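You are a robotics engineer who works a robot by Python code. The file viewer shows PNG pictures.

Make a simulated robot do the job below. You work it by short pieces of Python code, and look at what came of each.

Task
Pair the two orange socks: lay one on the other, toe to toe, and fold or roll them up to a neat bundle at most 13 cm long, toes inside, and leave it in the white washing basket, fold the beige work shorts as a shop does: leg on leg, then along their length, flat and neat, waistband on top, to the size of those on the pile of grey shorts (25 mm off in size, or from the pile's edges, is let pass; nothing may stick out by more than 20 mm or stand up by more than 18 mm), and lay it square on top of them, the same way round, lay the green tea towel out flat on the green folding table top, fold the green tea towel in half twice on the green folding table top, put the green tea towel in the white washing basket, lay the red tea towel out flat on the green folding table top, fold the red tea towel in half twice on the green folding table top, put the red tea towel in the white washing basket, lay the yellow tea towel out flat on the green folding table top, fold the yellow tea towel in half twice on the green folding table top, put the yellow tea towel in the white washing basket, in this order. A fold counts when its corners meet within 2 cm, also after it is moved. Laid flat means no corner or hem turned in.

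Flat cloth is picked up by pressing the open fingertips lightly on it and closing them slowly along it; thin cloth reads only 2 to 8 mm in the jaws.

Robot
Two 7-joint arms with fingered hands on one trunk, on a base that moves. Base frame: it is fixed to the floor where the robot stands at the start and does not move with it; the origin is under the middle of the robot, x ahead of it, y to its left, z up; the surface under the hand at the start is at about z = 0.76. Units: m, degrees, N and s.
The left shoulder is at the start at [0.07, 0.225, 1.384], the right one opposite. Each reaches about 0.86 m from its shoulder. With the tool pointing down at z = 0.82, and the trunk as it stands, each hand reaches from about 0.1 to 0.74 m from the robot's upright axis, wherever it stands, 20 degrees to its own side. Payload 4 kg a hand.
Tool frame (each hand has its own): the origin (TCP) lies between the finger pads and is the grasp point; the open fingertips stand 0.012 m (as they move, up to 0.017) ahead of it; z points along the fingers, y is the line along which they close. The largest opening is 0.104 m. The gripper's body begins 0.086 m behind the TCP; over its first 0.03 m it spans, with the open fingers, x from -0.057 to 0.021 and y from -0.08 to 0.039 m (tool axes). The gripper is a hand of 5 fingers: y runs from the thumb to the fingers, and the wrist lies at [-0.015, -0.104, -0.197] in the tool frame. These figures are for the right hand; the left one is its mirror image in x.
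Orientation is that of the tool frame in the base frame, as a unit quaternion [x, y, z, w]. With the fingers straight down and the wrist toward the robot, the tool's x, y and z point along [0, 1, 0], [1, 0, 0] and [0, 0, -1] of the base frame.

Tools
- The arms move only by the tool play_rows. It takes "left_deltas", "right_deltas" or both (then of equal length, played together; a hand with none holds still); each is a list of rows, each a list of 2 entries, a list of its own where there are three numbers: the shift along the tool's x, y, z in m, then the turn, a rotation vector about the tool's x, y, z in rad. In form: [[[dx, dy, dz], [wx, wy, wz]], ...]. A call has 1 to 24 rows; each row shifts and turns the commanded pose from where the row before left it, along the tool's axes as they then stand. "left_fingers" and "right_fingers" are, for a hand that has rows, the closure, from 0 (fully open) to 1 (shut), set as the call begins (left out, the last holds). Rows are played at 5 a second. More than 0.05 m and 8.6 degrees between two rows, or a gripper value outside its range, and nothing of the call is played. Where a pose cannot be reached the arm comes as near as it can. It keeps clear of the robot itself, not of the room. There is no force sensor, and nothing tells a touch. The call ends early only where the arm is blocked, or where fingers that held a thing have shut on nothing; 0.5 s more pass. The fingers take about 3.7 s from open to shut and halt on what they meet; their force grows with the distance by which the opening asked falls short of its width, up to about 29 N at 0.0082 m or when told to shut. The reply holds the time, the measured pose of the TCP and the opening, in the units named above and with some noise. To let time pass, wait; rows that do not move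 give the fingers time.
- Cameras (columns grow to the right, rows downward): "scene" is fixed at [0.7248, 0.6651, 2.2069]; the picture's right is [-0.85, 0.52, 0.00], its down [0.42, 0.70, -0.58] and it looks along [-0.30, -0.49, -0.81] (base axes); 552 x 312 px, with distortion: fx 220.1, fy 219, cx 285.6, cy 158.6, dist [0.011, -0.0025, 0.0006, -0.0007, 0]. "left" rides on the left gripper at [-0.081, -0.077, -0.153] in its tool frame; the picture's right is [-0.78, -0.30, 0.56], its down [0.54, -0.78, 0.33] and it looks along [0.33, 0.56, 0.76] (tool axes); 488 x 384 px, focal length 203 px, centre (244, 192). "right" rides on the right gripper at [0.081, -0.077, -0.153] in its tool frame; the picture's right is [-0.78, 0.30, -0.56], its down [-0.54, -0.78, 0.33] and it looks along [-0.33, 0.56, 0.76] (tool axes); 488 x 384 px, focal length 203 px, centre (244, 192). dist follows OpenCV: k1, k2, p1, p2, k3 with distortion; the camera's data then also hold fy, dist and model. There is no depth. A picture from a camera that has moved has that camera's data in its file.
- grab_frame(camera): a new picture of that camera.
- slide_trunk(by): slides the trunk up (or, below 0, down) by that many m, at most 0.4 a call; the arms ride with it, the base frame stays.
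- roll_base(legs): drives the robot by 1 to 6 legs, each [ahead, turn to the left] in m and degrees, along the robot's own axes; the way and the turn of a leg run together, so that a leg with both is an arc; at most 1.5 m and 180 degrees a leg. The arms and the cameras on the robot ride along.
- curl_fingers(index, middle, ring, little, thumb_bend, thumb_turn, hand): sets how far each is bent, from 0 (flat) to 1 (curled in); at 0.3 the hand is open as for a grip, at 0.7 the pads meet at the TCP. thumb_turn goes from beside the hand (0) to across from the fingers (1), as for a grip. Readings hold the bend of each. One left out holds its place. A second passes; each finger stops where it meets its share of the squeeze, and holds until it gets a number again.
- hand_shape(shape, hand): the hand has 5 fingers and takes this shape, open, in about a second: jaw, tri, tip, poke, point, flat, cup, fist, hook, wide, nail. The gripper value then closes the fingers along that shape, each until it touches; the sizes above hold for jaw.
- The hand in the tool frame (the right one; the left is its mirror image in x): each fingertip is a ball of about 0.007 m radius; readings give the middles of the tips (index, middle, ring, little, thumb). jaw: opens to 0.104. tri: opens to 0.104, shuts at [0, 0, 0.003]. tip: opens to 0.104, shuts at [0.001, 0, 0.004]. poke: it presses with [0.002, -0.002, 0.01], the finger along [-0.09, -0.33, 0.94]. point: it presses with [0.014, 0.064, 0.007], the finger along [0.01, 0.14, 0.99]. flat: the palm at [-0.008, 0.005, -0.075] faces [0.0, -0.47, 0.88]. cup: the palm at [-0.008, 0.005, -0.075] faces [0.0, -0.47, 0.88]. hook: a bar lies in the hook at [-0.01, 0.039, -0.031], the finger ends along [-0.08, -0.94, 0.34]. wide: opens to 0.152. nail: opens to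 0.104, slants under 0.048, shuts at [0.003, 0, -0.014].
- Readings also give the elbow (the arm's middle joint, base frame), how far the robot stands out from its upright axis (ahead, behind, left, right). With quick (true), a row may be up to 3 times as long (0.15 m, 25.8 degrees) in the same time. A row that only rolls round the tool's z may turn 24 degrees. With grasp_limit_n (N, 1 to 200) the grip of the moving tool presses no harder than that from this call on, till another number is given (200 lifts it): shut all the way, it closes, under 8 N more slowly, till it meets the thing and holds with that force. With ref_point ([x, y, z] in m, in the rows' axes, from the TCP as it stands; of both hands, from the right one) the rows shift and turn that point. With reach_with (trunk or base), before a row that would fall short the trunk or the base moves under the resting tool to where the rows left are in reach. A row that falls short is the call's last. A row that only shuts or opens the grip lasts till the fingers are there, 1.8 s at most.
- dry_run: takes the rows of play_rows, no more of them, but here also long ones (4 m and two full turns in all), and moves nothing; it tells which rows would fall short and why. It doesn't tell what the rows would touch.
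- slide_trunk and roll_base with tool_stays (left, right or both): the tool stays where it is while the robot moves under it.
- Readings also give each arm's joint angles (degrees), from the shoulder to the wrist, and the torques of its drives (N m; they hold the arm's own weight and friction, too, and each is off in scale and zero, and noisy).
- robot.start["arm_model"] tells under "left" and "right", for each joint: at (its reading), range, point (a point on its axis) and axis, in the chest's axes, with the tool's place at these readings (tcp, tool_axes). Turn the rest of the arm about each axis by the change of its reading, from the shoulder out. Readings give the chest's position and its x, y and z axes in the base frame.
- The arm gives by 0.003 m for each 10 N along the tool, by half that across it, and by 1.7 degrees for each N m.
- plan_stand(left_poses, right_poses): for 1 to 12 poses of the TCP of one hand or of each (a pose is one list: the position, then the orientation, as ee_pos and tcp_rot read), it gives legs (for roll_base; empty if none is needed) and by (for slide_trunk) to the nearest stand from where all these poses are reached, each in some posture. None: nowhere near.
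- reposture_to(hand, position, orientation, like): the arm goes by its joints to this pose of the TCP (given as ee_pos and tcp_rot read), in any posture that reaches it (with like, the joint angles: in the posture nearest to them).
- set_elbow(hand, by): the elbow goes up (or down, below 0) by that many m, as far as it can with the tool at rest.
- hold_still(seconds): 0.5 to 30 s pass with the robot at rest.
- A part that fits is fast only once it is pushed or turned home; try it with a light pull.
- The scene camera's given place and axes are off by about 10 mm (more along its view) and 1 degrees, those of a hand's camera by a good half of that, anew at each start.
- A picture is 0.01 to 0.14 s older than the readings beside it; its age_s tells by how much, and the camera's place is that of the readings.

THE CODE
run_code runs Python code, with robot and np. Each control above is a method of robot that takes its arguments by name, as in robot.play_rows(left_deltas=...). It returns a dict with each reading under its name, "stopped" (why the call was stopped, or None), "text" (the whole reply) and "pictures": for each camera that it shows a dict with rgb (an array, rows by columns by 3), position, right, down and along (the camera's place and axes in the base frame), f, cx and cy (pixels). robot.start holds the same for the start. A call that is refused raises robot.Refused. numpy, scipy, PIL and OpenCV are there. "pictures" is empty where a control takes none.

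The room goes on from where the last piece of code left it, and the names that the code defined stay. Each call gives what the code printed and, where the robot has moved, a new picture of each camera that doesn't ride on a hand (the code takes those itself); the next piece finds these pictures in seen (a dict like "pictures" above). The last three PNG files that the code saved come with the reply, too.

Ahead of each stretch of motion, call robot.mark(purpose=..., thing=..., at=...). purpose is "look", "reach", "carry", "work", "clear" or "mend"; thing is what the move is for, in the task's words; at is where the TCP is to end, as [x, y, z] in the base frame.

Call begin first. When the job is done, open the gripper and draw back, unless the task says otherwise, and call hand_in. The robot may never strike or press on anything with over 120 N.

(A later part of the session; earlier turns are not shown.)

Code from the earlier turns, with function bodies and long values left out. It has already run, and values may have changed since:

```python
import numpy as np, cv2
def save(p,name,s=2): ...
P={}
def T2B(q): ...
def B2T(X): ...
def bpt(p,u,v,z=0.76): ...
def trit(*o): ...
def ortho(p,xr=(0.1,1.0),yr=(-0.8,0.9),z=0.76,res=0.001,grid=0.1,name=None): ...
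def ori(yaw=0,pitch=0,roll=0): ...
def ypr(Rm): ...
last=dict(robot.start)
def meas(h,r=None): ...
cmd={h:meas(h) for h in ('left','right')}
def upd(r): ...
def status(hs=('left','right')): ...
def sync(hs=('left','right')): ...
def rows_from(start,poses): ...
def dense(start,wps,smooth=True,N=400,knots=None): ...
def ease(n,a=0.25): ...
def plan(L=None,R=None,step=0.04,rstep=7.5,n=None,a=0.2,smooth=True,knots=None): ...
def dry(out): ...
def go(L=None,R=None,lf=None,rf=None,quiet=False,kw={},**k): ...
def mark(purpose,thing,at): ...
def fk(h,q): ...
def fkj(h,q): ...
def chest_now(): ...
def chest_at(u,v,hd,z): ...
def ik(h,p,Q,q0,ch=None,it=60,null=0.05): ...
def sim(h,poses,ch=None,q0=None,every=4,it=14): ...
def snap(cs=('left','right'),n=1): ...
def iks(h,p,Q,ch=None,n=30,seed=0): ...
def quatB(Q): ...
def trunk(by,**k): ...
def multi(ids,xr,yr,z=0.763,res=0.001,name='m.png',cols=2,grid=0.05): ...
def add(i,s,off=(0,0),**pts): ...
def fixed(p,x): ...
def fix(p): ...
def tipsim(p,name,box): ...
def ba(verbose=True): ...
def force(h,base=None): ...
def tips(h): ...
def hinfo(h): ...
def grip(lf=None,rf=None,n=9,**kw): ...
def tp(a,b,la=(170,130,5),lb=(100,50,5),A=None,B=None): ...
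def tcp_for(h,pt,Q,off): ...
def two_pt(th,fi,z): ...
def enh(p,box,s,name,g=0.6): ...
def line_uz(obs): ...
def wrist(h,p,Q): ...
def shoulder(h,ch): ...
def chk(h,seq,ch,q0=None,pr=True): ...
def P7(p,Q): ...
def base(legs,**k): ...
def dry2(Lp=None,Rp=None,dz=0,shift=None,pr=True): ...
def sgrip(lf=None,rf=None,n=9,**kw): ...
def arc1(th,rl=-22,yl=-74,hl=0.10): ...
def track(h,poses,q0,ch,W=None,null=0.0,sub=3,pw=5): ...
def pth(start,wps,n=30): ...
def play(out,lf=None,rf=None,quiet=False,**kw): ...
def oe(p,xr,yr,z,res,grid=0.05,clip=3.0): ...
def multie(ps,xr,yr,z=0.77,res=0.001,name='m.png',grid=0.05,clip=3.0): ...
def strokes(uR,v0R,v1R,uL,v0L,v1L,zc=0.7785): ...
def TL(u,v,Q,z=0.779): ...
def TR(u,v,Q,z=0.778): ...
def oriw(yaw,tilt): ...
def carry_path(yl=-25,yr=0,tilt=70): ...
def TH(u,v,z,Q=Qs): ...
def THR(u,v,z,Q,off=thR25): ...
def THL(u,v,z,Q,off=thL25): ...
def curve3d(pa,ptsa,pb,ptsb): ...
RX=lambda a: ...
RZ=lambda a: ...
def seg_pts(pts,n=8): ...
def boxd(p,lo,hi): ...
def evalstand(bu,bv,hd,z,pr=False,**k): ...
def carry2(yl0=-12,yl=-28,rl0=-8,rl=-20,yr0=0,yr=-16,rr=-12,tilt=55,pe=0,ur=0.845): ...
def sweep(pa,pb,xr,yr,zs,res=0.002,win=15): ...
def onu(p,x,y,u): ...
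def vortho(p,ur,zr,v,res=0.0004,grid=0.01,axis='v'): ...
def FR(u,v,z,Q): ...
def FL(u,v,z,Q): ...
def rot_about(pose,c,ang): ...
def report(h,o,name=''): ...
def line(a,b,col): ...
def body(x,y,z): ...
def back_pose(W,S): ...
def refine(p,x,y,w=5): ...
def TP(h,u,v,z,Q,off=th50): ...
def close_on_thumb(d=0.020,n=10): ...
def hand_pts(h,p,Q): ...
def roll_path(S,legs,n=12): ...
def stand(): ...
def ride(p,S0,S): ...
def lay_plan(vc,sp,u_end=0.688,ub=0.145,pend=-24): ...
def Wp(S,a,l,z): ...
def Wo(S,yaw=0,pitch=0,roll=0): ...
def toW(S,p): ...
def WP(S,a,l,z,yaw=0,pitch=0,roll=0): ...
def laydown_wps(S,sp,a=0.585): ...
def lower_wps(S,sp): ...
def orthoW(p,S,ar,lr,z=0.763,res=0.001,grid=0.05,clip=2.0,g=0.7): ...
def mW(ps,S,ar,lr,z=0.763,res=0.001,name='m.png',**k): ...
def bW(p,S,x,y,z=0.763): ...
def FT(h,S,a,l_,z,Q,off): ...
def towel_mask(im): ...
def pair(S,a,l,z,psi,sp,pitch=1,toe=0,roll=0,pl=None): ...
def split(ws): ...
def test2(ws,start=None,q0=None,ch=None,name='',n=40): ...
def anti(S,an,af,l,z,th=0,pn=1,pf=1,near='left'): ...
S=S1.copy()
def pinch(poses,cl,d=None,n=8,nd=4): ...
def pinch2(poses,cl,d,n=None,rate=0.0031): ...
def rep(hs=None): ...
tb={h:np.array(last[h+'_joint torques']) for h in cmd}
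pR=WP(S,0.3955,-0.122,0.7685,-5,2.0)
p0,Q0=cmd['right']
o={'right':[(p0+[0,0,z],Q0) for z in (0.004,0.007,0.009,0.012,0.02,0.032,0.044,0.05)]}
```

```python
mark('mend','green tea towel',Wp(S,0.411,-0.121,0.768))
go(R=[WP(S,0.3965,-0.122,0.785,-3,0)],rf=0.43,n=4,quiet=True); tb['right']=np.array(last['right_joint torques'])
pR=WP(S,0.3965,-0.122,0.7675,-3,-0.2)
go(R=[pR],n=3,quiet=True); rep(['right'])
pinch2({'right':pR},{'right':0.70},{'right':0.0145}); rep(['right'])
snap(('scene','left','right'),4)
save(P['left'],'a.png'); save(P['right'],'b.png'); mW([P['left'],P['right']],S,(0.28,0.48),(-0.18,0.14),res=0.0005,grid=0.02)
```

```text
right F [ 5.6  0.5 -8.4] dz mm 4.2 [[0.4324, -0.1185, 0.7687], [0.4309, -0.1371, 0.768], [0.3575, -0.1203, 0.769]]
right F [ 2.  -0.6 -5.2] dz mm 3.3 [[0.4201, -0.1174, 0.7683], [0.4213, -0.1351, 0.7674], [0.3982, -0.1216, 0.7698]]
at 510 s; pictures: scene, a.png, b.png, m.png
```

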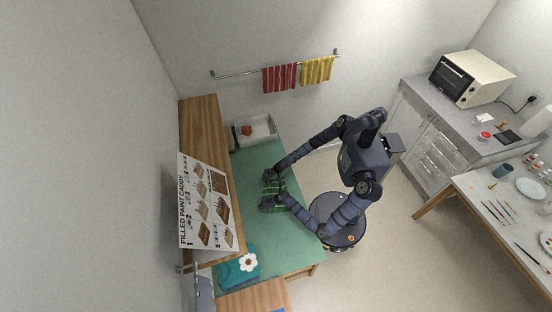

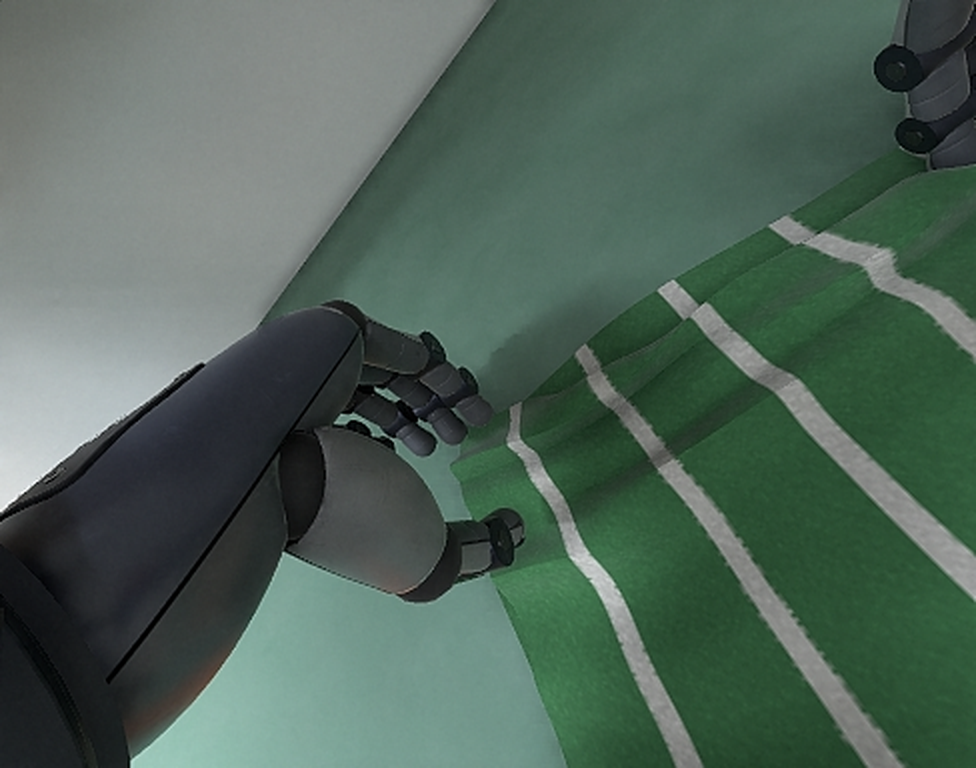

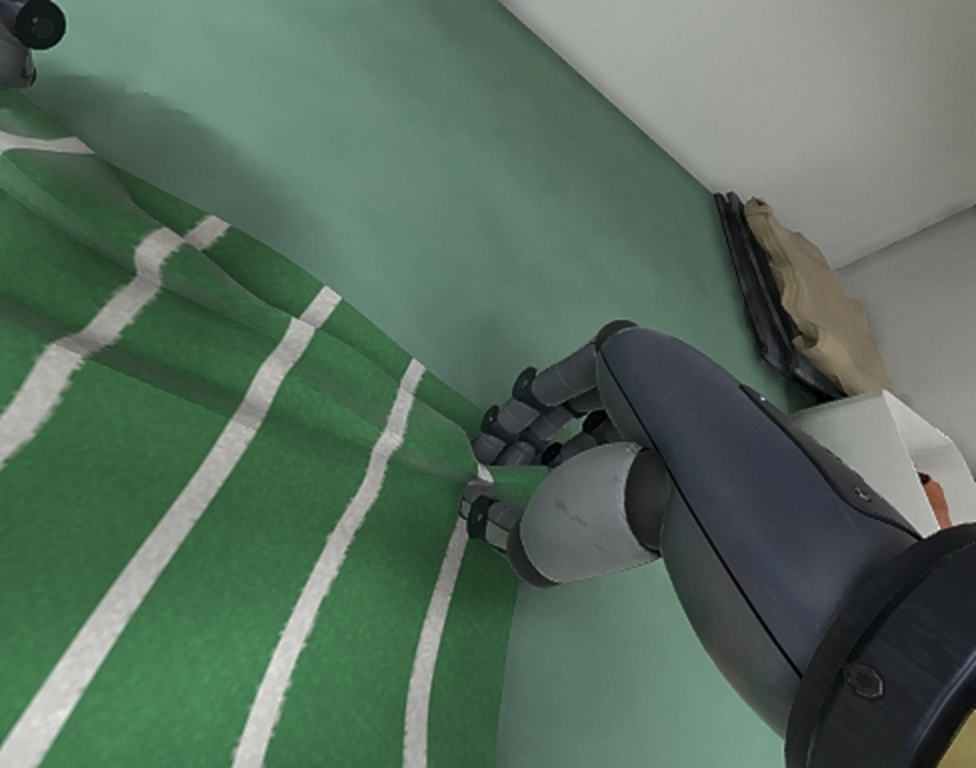

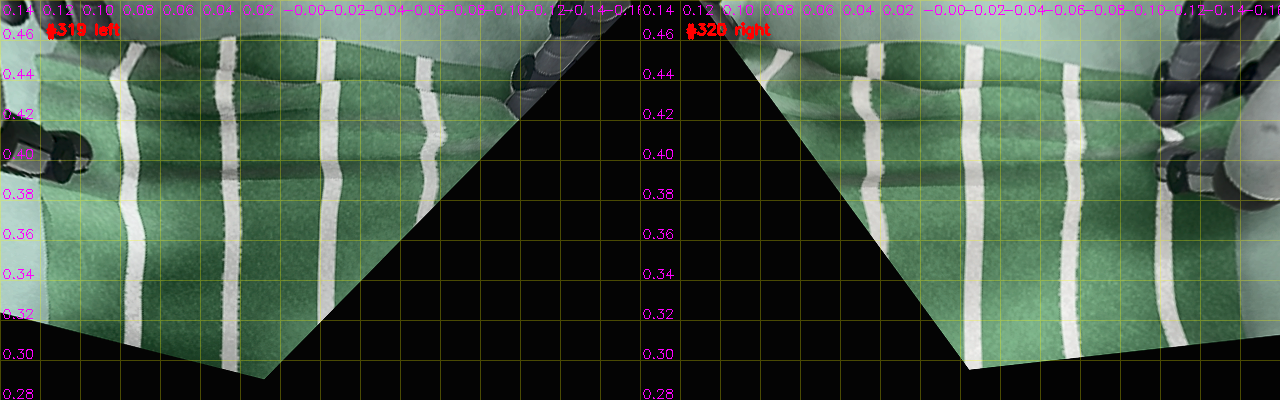

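```python
p0,Q0=cmd['right']; tho=np.array(last['right_fingertips'][4]); tp=p0+Q0@tho+[0,0,0.001]
Q1=Wo(S,-3,16); p1=tp-Q1@tho
mark('clear','green tea towel',Wp(S,0.41,-0.135,0.82))
go(R=[(p1,Q1)],n=3,quiet=True)
o={'right':[(p1+Q1[:,1]*0.003*min(i+1,5),Q1) for i in range(6)]}; play(o,rf=0.58,quiet=True); rep(['right'])
go(R=[WP(S,0.41,-0.135,0.82,-3,6)],n=5,quiet=True)
snap(('scene','left','right'),4)
save(P['left'],'a.png'); save(P['right'],'b.png'); mW([P['left'],P['right'],P['scene']],S,(0.2,0.5),(-0.19,0.15),res=0.0006,grid=0.02)
```

```text
right F [ 3.   0.4 -9.4] dz mm 4.1 [[0.4525, -0.1198, 0.7845], [0.4515, -0.1374, 0.7841], [0.3947, -0.1224, 0.7691]]
at 513 s; pictures: scene, a.png, b.png, m.png
```

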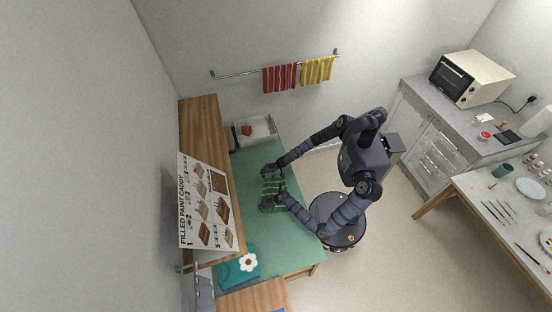

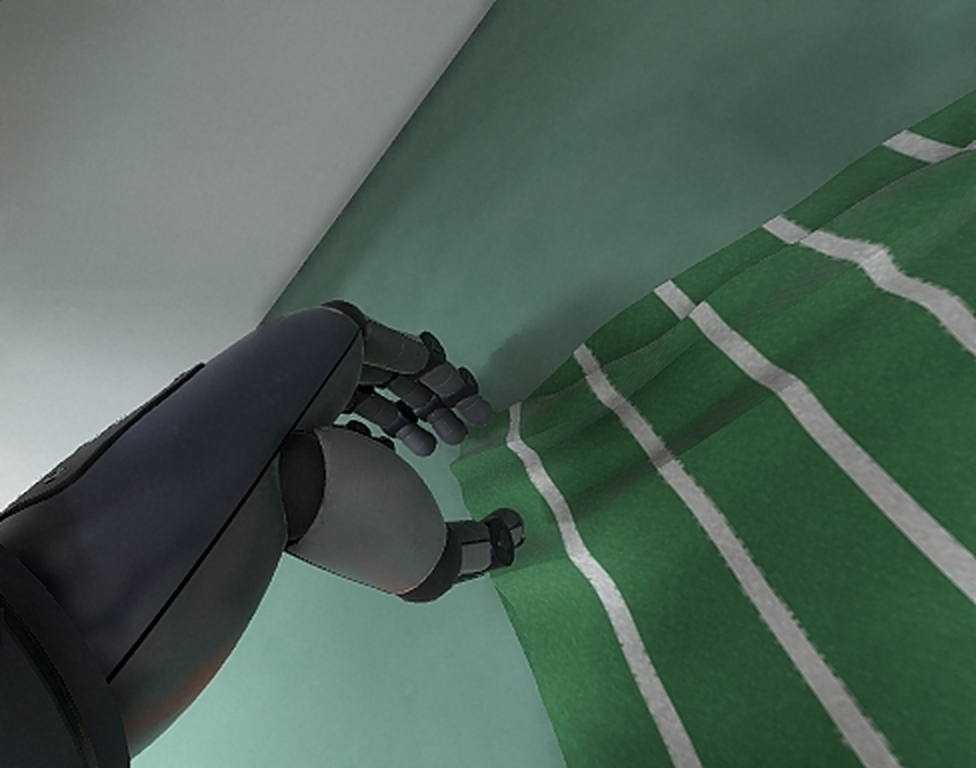

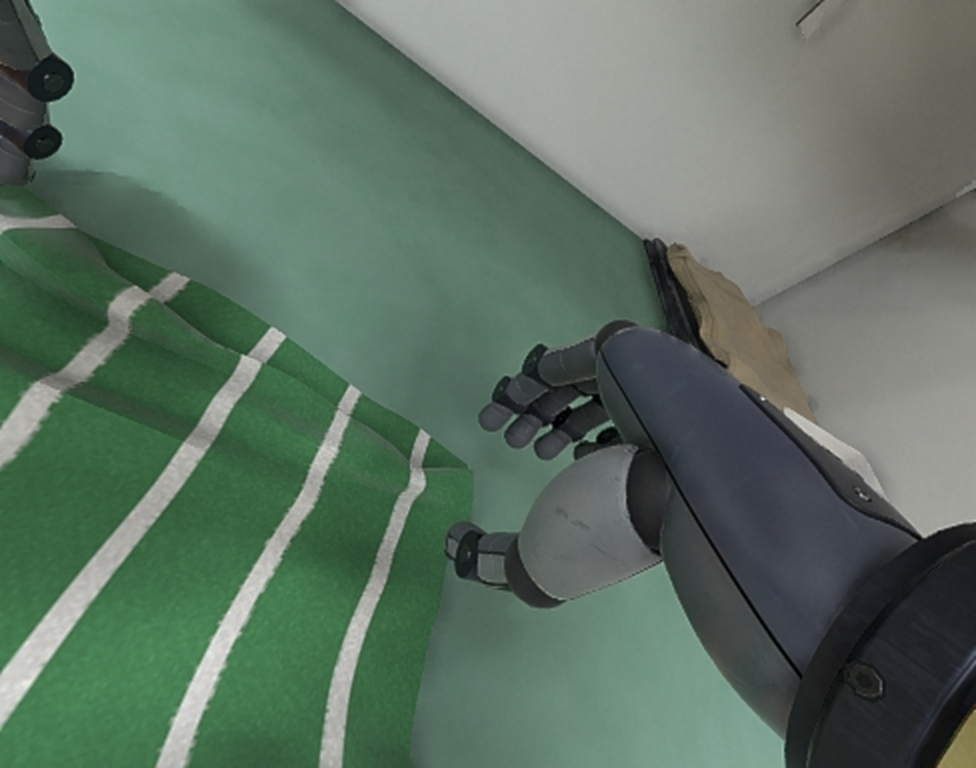

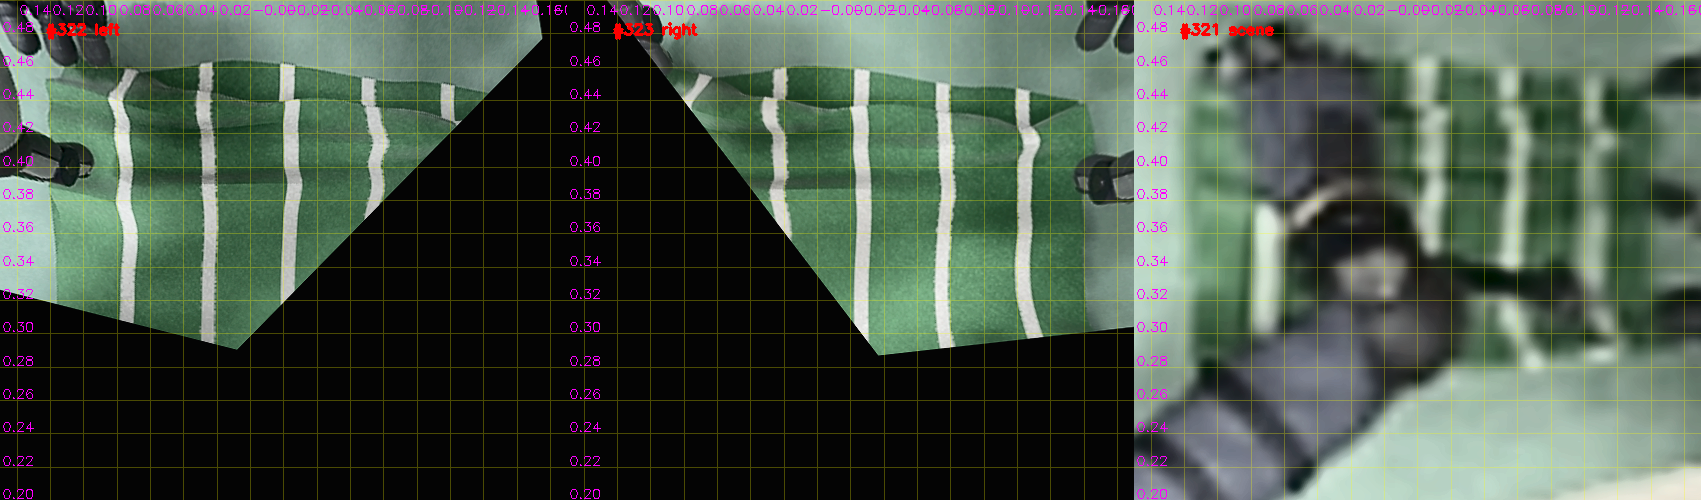

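```python
snap(('scene','left','right'),8)
enh(P['left'],(210,170,310,290),8,'a.png',0.7); enh(P['right'],(160,190,260,310),8,'b.png',0.7); mW([P['scene']],S,(0.22,0.5),(-0.2,0.16),res=0.0004,clip=0,g=0.9)
```

```text
at 513 s; pictures: a.png, b.png, m.png
```

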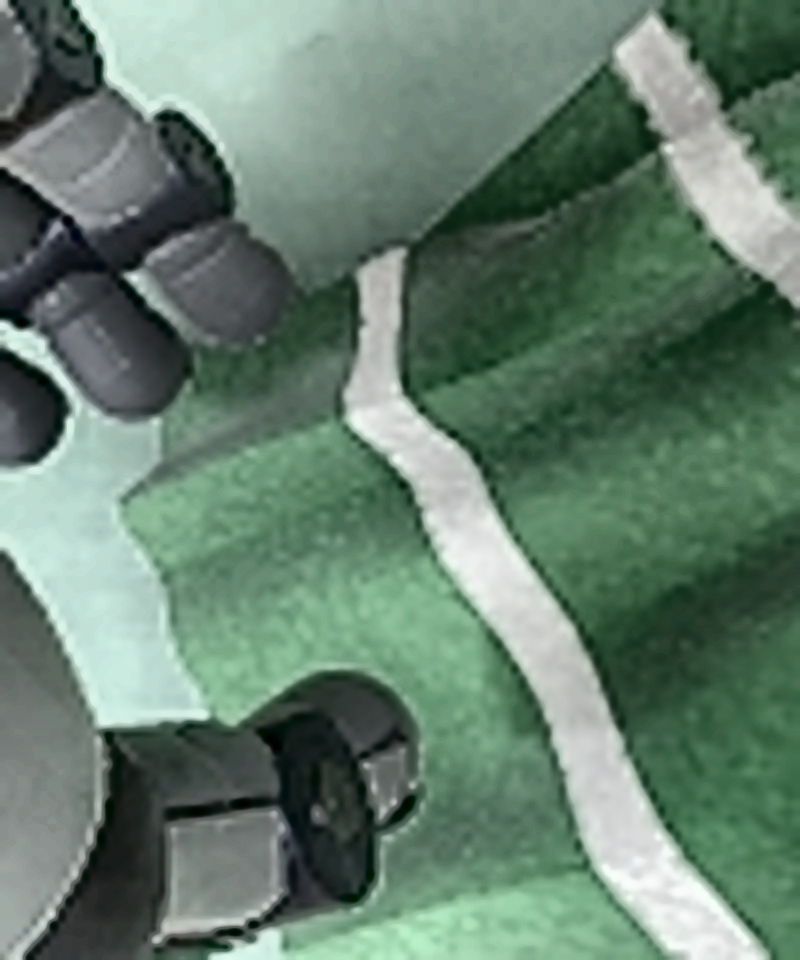

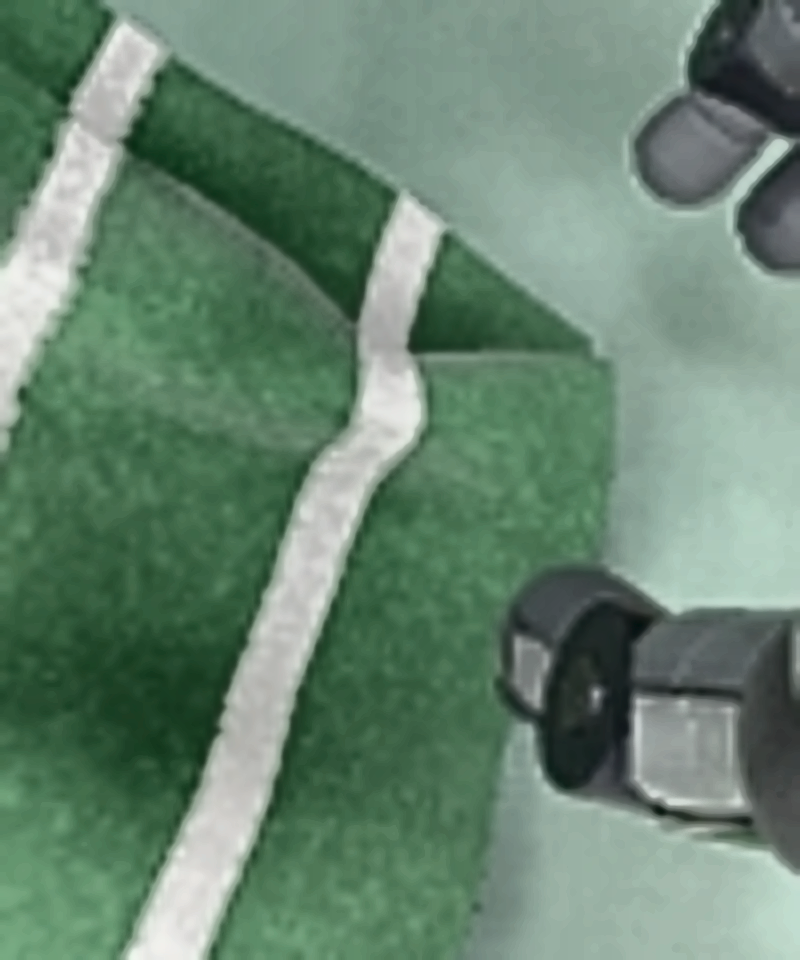

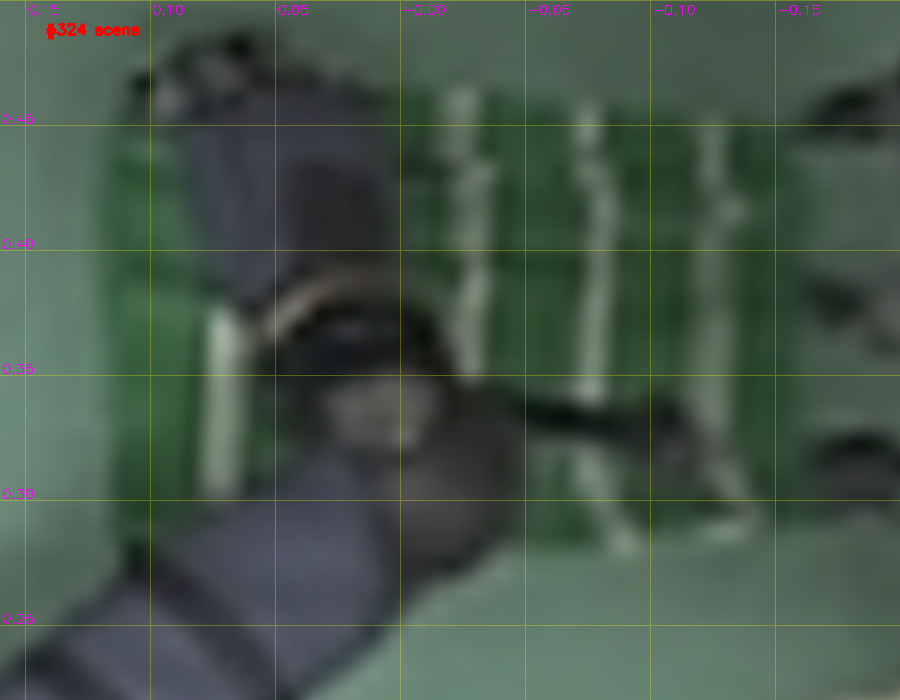

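```python
thL=np.array(last['left_fingertips'][4]); thR=np.array(last['right_fingertips'][4]); print(thL,thR)
Lw=[WP(S,0.40,0.088,0.825,-8,5),FT('left',S,0.302,0.088,0.815,Wo(S,-18,15),thL)]
Rw=[WP(S,0.385,-0.125,0.835,3,9),FT('right',S,0.312,-0.098,0.815,Wo(S,18,15),thR)]
o=plan(L=Lw,R=Rw,step=0.025,rstep=5)
if dry2(o['left'],o['right']):
    mark('reach','green tea towel',Lw[-1][0]); play(o); tb={h:np.array(last[h+'_joint torques']) for h in cmd}
    snap(('scene','left','right'),5)
    save(P['left'],'a.png'); save(P['right'],'b.png'); mW([P['left'],P['right'],P['scene']],S,(0.2,0.5),(-0.19,0.15),res=0.0006,grid=0.02)
```

```text
[ 0.0003 -0.0276  0.0028] [ 0.0001 -0.0295  0.0038]
   every row is in reach
left T [0.4016 0.2168 0.8313] ypr [-31.9  15.1   0.1] err mm [-1.8 -0.4 -0.5] gap 0.0394 elbow [0.2   0.61  0.998] q [28.7, 38.0, -63.8, 114.3, 0.1, -58.2, 57.5]
right T [0.3721 0.0499 0.8342] ypr [ 4.  15.4  0.2] err mm [-2.6 -0.1  0.9] gap 0.0434 elbow [-0.028 -0.16   0.961] q [17.5, 32.1, -47.2, 113.3, 2.7, -57.1, 41.9]
 t 515.0 base [-0.0314, 0.2764, -28.1] chest [-0.1     0.2578  1.231 ] stopped None
at 515 s; pictures: scene, a.png, b.png, m.png
```

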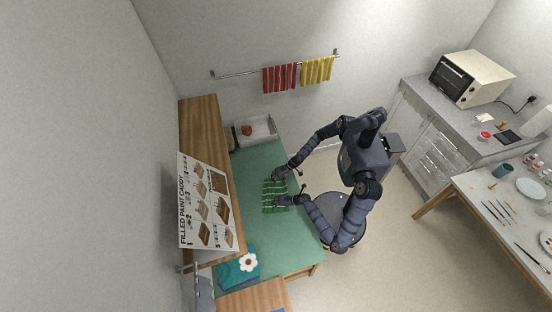

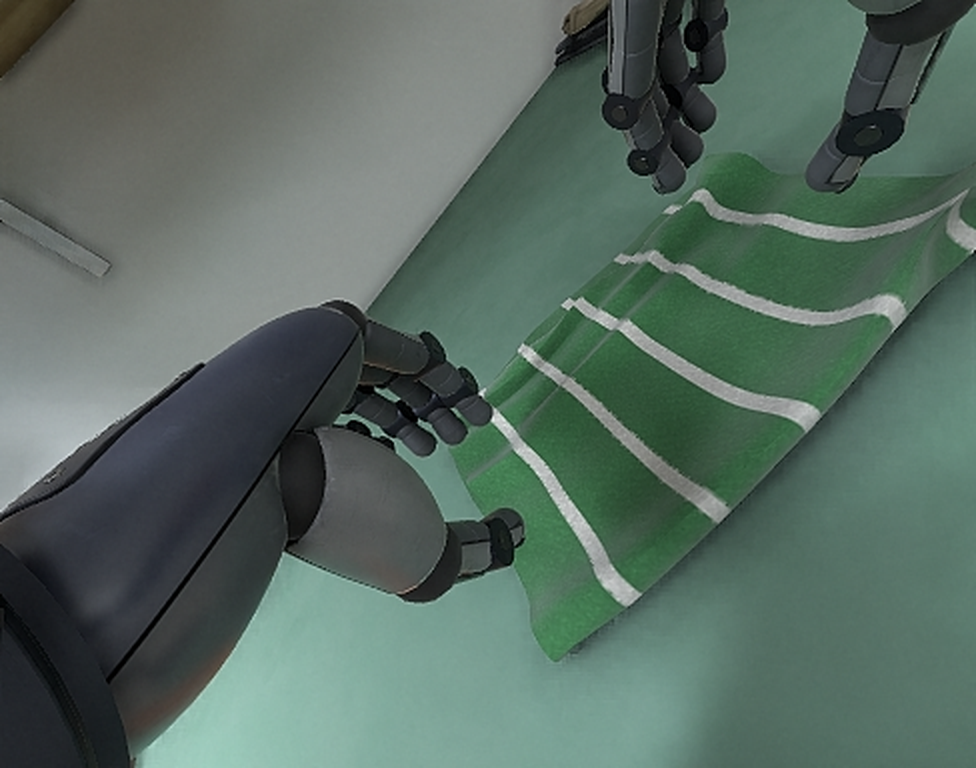

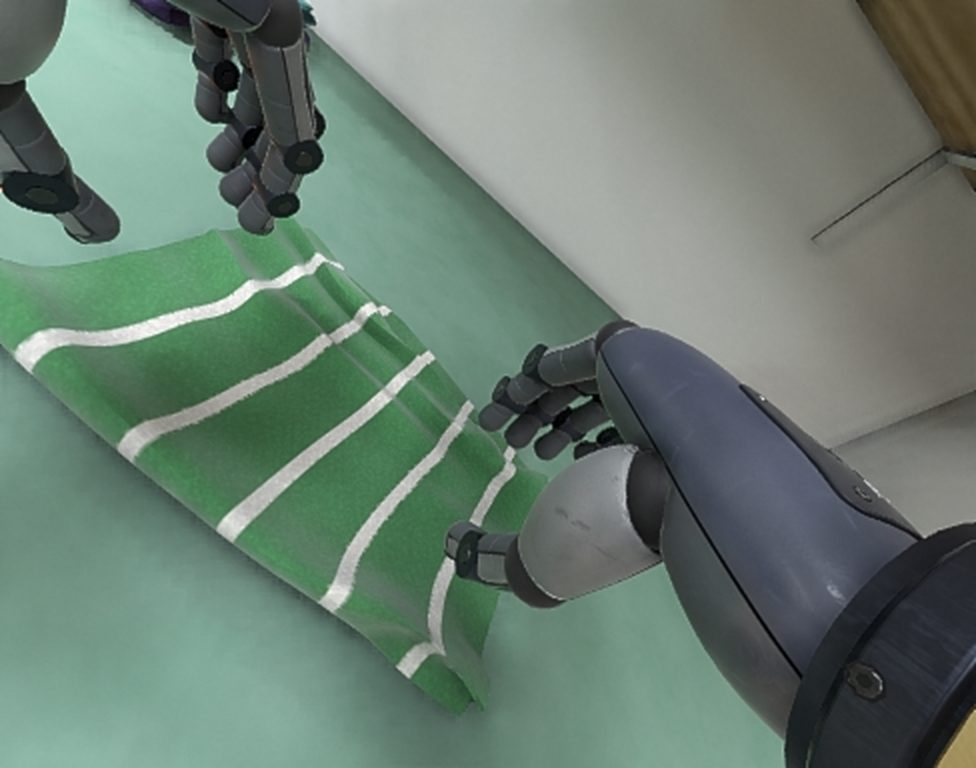

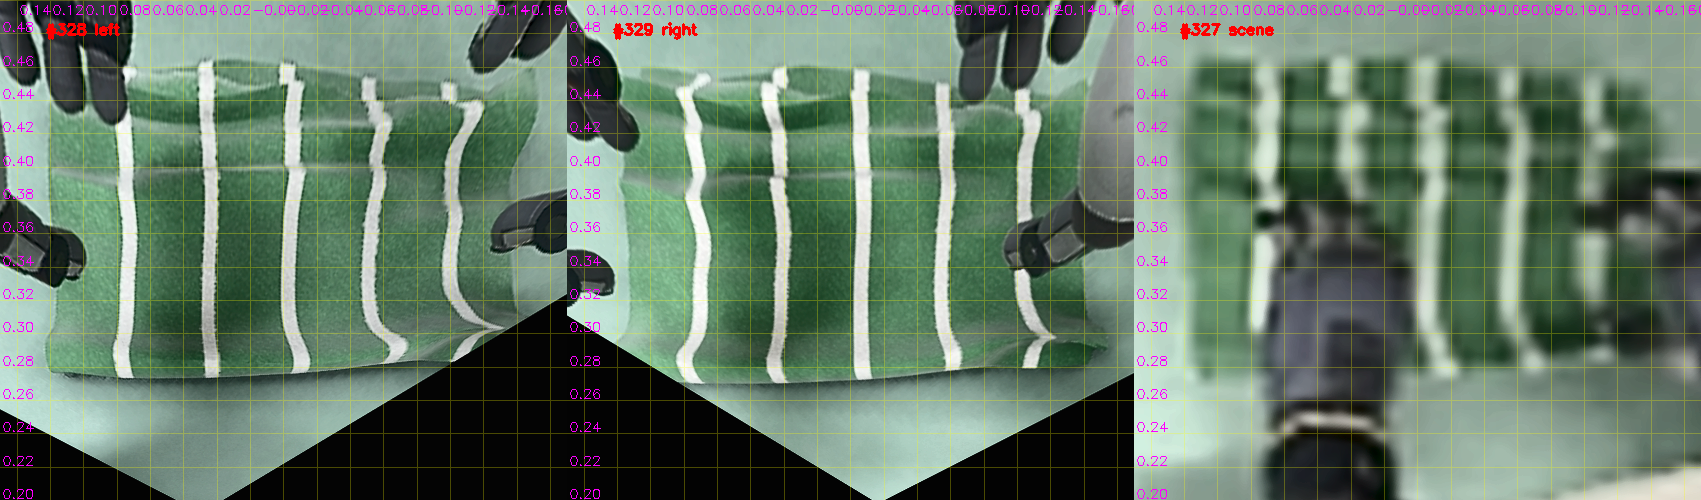

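```python
def TT(h,u,v,z,Q,off): return (tcp_for(h,[u,v,z+0.007],Q,off),Q)   # underside of a tip at T(u,v,z)
def swing(L0,R0,th0,th1,uL1,tail,yawL,yawR,zL,zR,offL,offR,pit=24,n=12):
    "thumb paths that turn a sheet from axis heading th0 to th1, the left thumb going along the crease"
    rel=RZ(-th0)@np.r_[np.array(R0)[:2]-np.array(L0)[:2],0]; Lw=[];Rw=[]
    k=(uL1-L0[0])/(np.cos(np.radians(th0))-np.cos(np.radians(th1)))
    for s in np.linspace(0,1,n+1)[1:]:
        t=th0+(th1-th0)*s; Lp=np.array([L0[0]+k*(np.cos(np.radians(th0))-np.cos(np.radians(t))),L0[1]+k*(np.sin(np.radians(th0))-np.sin(np.radians(t)))+tail*s**2,0]); Rp=Lp+RZ(t)@rel
        Lw.append(TT('left',Lp[0],Lp[1],zL,ori(yawL[0]+(yawL[1]-yawL[0])*s,pit),offL)); Rw.append(TT('right',Rp[0],Rp[1],zR,ori(yawR[0]+(yawR[1]-yawR[0])*s,pit),offR))
    return Lw,Rw
L0=Wp(S,0.294,0.088,0); R0_=Wp(S,0.308,-0.098,0)
pL=TT('left',L0[0],L0[1],0.7595,ori(-32,24),thL); pR=TT('right',R0_[0],R0_[1],0.7585,ori(4,24),thR)
Lw,Rw=swing(L0,R0_,-13.7,-90,0.454,0.04,(-32,-58),(4,22),0.7595,0.7585,thL,thR)
print(Lw[-1][0],Rw[-1][0],min((w[0]+w[1]@thR)[0] for w in Rw))
ok=dry2([pL]+Lw,[pR]+Rw); test2(list(zip([pL]+Lw,[pR]+Rw)))
if ok:
    mark('work','green tea towel',pL[0])
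    go(L=[(pL[0]+[0,0,0.012],pL[1]),pL],R=[(pR[0]+[0.004,0,0.012],pR[1]),pR],n=7,quiet=True); rep()
    snap(('scene','left','right'),4)
    save(P['left'],'a.png'); save(P['right'],'b.png'); mW([P['left'],P['right'],P['scene']],S,(0.2,0.5),(-0.19,0.15),res=0.0006,grid=0.02)
```

```text
[0.4665 0.3155 0.7803] [0.2916 0.3314 0.781 ] 0.2558163329313478
   every row is in reach
    l err 0.000 mg 31(j4) q_end [43, 55, -83, 90, -4, 3, 63] elb [0.22 0.68 1.08] wr [0.39 0.47 0.92] | tow 0.902 shelf 0.351 bask 0.709 zmin 0.92
    r err 0.000 mg 27(j2) q_end [2, 4, -63, 99, -32, -45, 41] elb [-0.07  0.02  0.9 ] wr [0.13 0.25 0.92] | tow 0.449 shelf 0.455 bask 0.371 zmin 0.90
left F [-3.   2.9 -2.7] dz mm 2.4 [[0.3373, 0.0634, 0.7898], [0.3424, 0.0805, 0.7897], [0.2932, 0.0867, 0.7702]]
right F [-7.1 -0.2  1.2] dz mm 2.6 [[0.3543, -0.0766, 0.7922], [0.3597, -0.0933, 0.792], [0.3067, -0.097, 0.7698]]
at 517 s; pictures: scene, a.png, b.png, m.png
```

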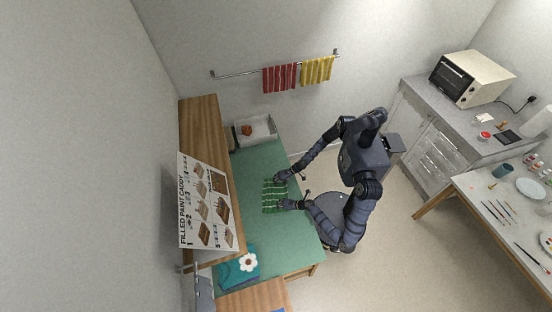

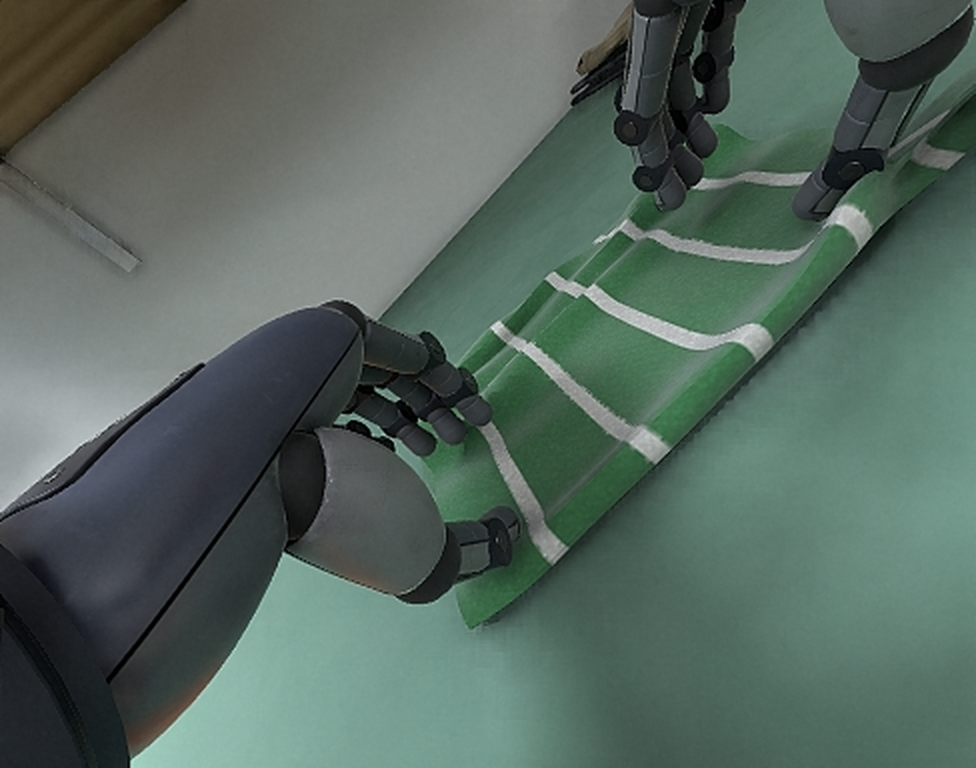

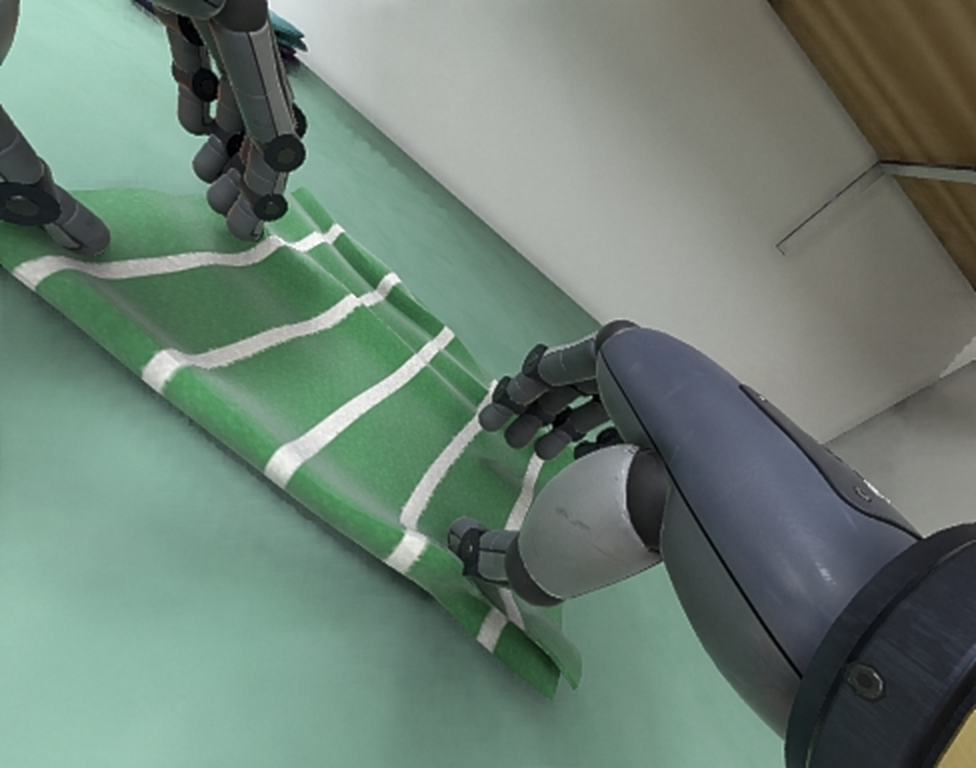

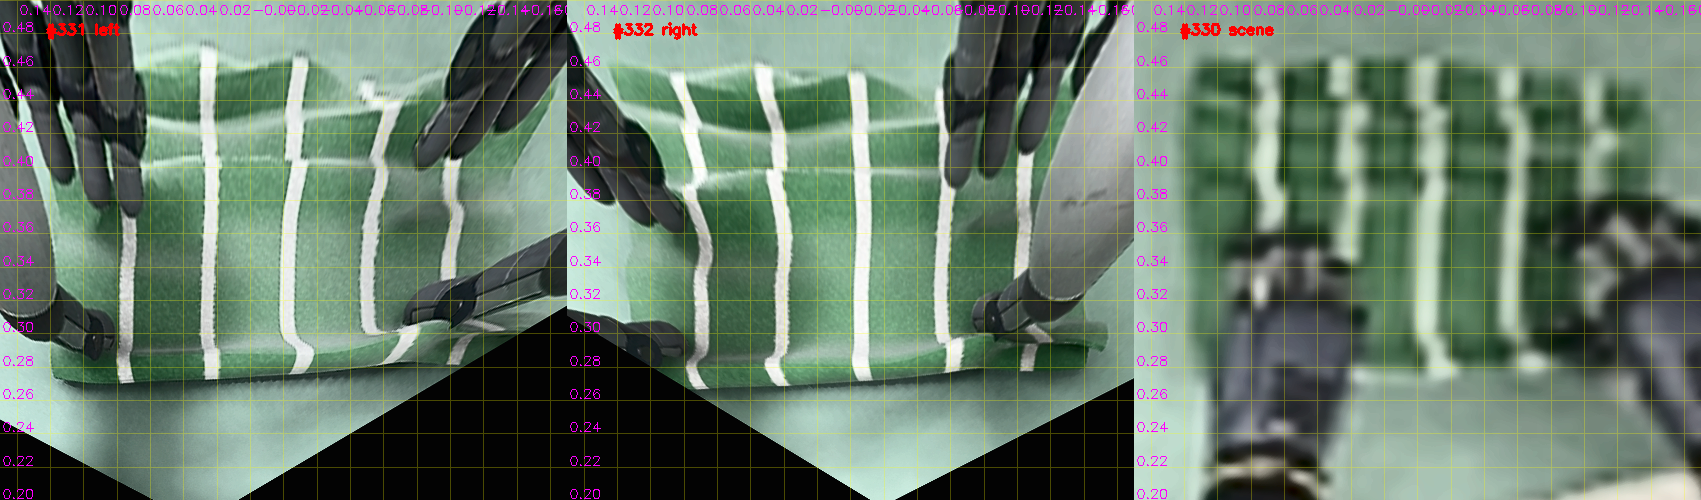

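```python
def body_pts(h,p,Q):
    s=-1 if h=='left' else 1; pts=[]
    for z,y0,y1 in ((0,-0.035,0.035),(-0.03,-0.05,0.045),(-0.06,-0.06,0.055),(-0.09,-0.08,0.05),(-0.12,-0.08,0.039),(-0.15,-0.11,-0.02),(-0.197,-0.145,-0.06)):
        for x in (0.024,-0.017,-0.058):
            for y in np.linspace(y0,y1,4): pts.append([s*x,y,z])
    for d in np.vstack([np.eye(3),-np.eye(3)])*0.022: pts.append([s*0.081+d[0],-0.077+d[1],-0.153+d[2]])
    pts.append([s*0.045,-0.077,-0.153])
    return p+np.array(pts)@Q.T
def hgap(Lp,Rp): return min(np.linalg.norm(body_pts('left',*a)[:,None]-body_pts('right',*b)[None],axis=2).min() for a,b in zip(Lp,Rp))
def swing(L0,R0,th0,th1,uL1,tail,yawL,yawR,zL,zR,offL,offR,pitL=(24,24),pitR=(24,24),n=12):
    rel=RZ(-th0)@np.r_[np.array(R0)[:2]-np.array(L0)[:2],0]; Lw=[];Rw=[]; li=lambda a,s:a[0]+(a[1]-a[0])*s
    k=(uL1-L0[0])/(np.cos(np.radians(th0))-np.cos(np.radians(th1)))
    for s in np.linspace(0,1,n+1)[1:]:
        t=th0+(th1-th0)*s; Lp=np.array([L0[0]+k*(np.cos(np.radians(th0))-np.cos(np.radians(t))),L0[1]+k*(np.sin(np.radians(th0))-np.sin(np.radians(t)))+tail*s**2,0]); Rp=Lp+RZ(t)@rel
        Lw.append(TT('left',Lp[0],Lp[1],zL,ori(li(yawL,s),li(pitL,s)),offL)); Rw.append(TT('right',Rp[0],Rp[1],zR,ori(li(yawR,s),li(pitR,s)),offR))
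    return Lw,Rw
for yl,pl in ((-58,24),(-75,10),(-85,8)):
    Lw,Rw=swing(L0,R0_,-13.7,-90,0.454,0.04,(-32,yl),(4,22),0.7595,0.758,thL,thR,(24,pl)); print(yl,pl,'gap',hgap(Lw,Rw)); test2(list(zip(Lw,Rw)))
```

```text
-58 24 gap 0.02483403703311529
    l err 0.000 mg 37(j4) q_end [43, 55, -83, 90, -4, 3, 64] elb [0.22 0.68 1.08] wr [0.39 0.47 0.92] | tow 0.931 shelf 0.351 bask 0.719 zmin 0.92
    r err 0.000 mg 26(j2) q_end [2, 3, -63, 99, -32, -45, 41] elb [-0.07  0.02  0.9 ] wr [0.13 0.25 0.92] | tow 0.475 shelf 0.510 bask 0.394 zmin 0.90
-75 10 gap 0.0578629087874563
    l err 0.000 mg 10(j3) q_end [84, 41, -137, 83, 29, 15, 50] elb [0.32 0.6  1.19] wr [0.44 0.45 0.95] | tow 0.931 shelf 0.272 bask 0.719 zmin 0.92
    r err 0.000 mg 26(j2) q_end [2, 3, -63, 99, -32, -45, 41] elb [-0.07  0.02  0.9 ] wr [0.13 0.25 0.92] | tow 0.475 shelf 0.510 bask 0.394 zmin 0.90
-85 8 gap 0.07015280632417753
    l err 0.000 mg 2(j3) q_end [88, 35, -145, 79, 25, 24, 52] elb [0.33 0.57 1.21] wr [0.46 0.44 0.95] | tow 0.931 shelf 0.252 bask 0.719 zmin 0.92
    r err 0.000 mg 26(j2) q_end [2, 3, -63, 99, -32, -45, 41] elb [-0.07  0.02  0.9 ] wr [0.13 0.25 0.92] | tow 0.475 shelf 0.510 bask 0.394 zmin 0.90
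at 517 s; pictures: none, as the robot has not moved
```

```python
Lw,Rw=swing(L0,R0_,-13.7,-90,0.454,0.04,(-32,-66),(4,22),0.7595,0.758,thL,thR,(24,20)); print(hgap(Lw,Rw)); test2(list(zip(Lw,Rw)))
mark('work','green tea towel',Lw[-1][0])
go(L=Lw[:5],R=Rw[:5],step=0.012,rstep=4,quiet=True); rep()
S0=np.array([0.,0.,0.])
snap(('scene','left','right'),4)
save(P['left'],'a.png'); save(P['right'],'b.png'); mW([P['left'],P['right'],P['scene']],S0,(0.16,0.6),(-0.08,0.38),res=0.0008)
```

```text
0.04174924960409611
    l err 0.000 mg 37(j4) q_end [60, 53, -104, 86, 6, 9, 59] elb [0.26 0.66 1.12] wr [0.41 0.47 0.93] | tow 0.931 shelf 0.323 bask 0.719 zmin 0.92
    r err 0.000 mg 26(j2) q_end [2, 3, -63, 99, -32, -45, 41] elb [-0.07  0.02  0.9 ] wr [0.13 0.25 0.92] | tow 0.475 shelf 0.510 bask 0.394 zmin 0.90
left F [-0.2 10.7 -4.1] dz mm 4.5 [[0.3422, 0.1001, 0.7905], [0.3513, 0.1155, 0.7905], [0.3021, 0.1331, 0.7709]]
right F [-12.    2.2  -1.6] dz mm 3.5 [[0.2627, -0.0009, 0.7925], [0.2701, -0.0168, 0.7923], [0.2162, -0.0295, 0.7682]]
at 520 s; pictures: scene, a.png, b.png, m.png
```

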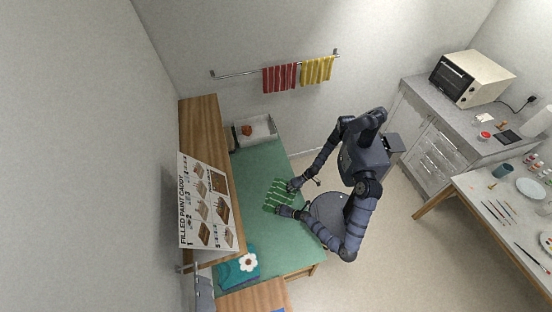

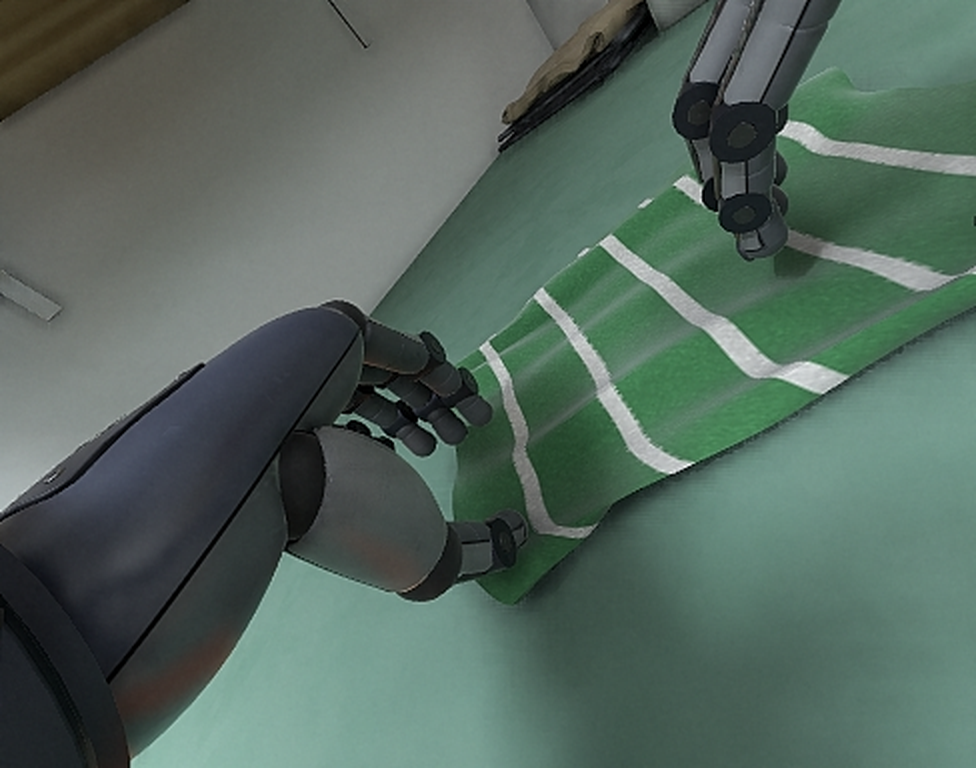

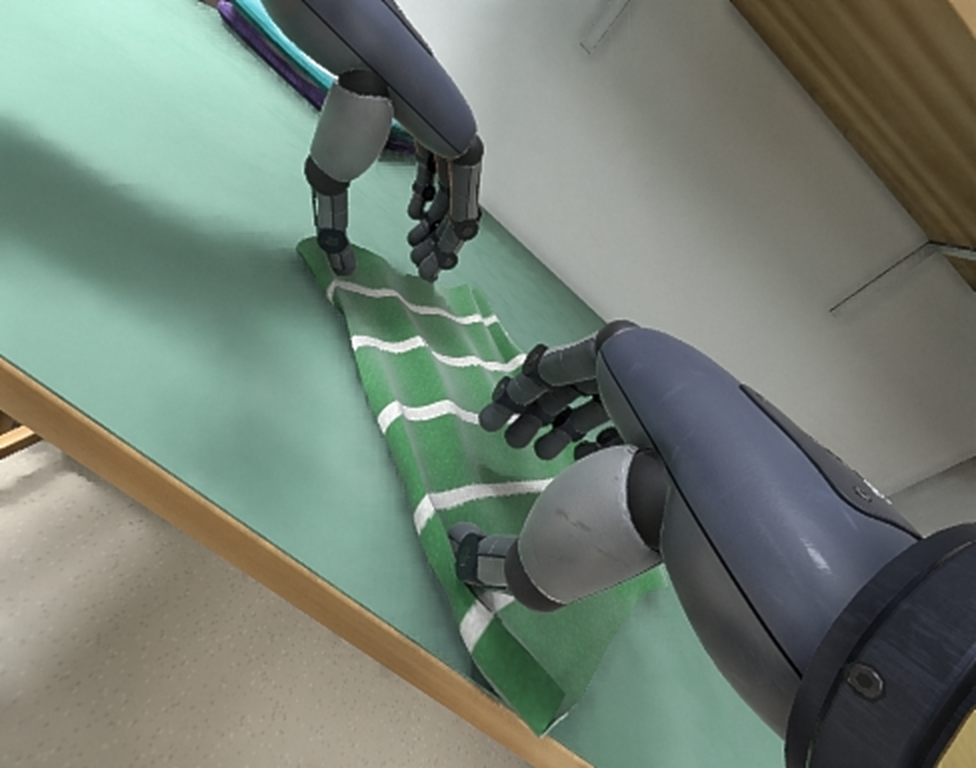

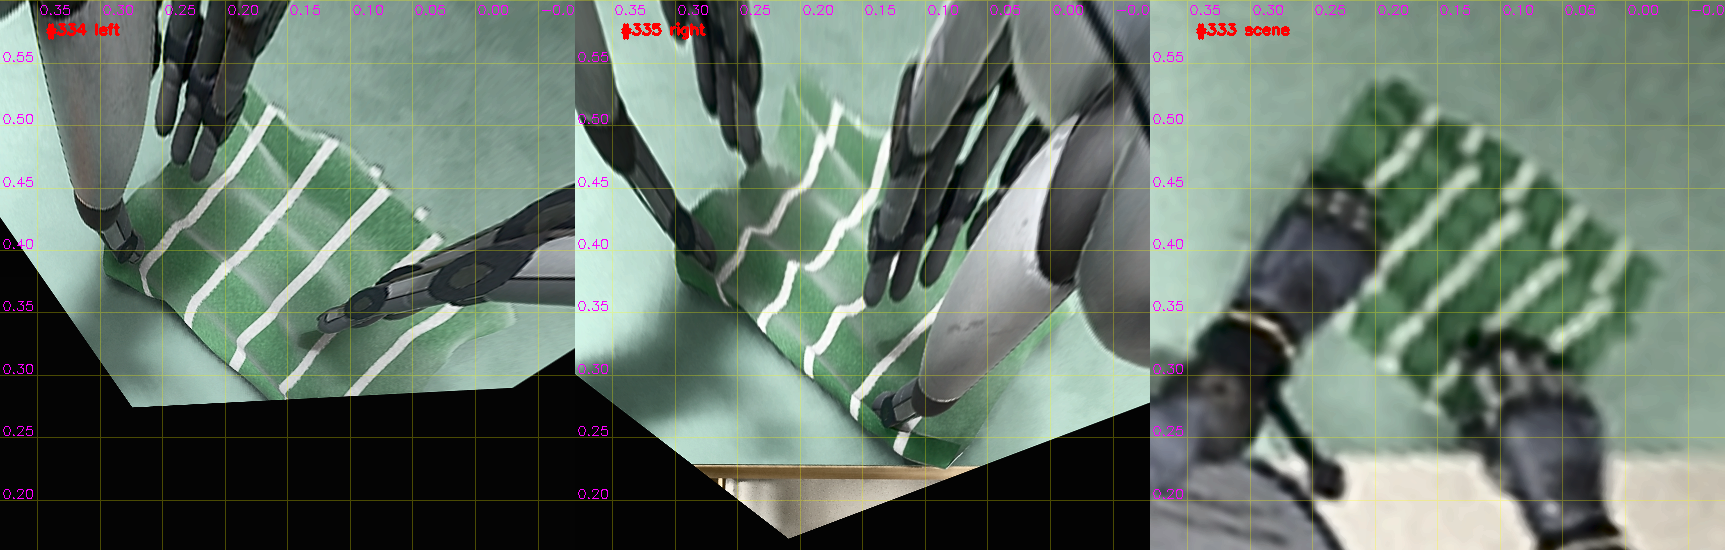

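```python
snap(('scene','left','right'),8)
enh(P['left'],(225,20,470,210),5,'a.png',0.7); mW([P['scene']],np.array([0.3,0.2,-45.]),(-0.06,0.24),(-0.2,0.2),res=0.0004,clip=0,g=0.9,grid=0.02)
```

```text
at 520 s; pictures: a.png, m.png
```

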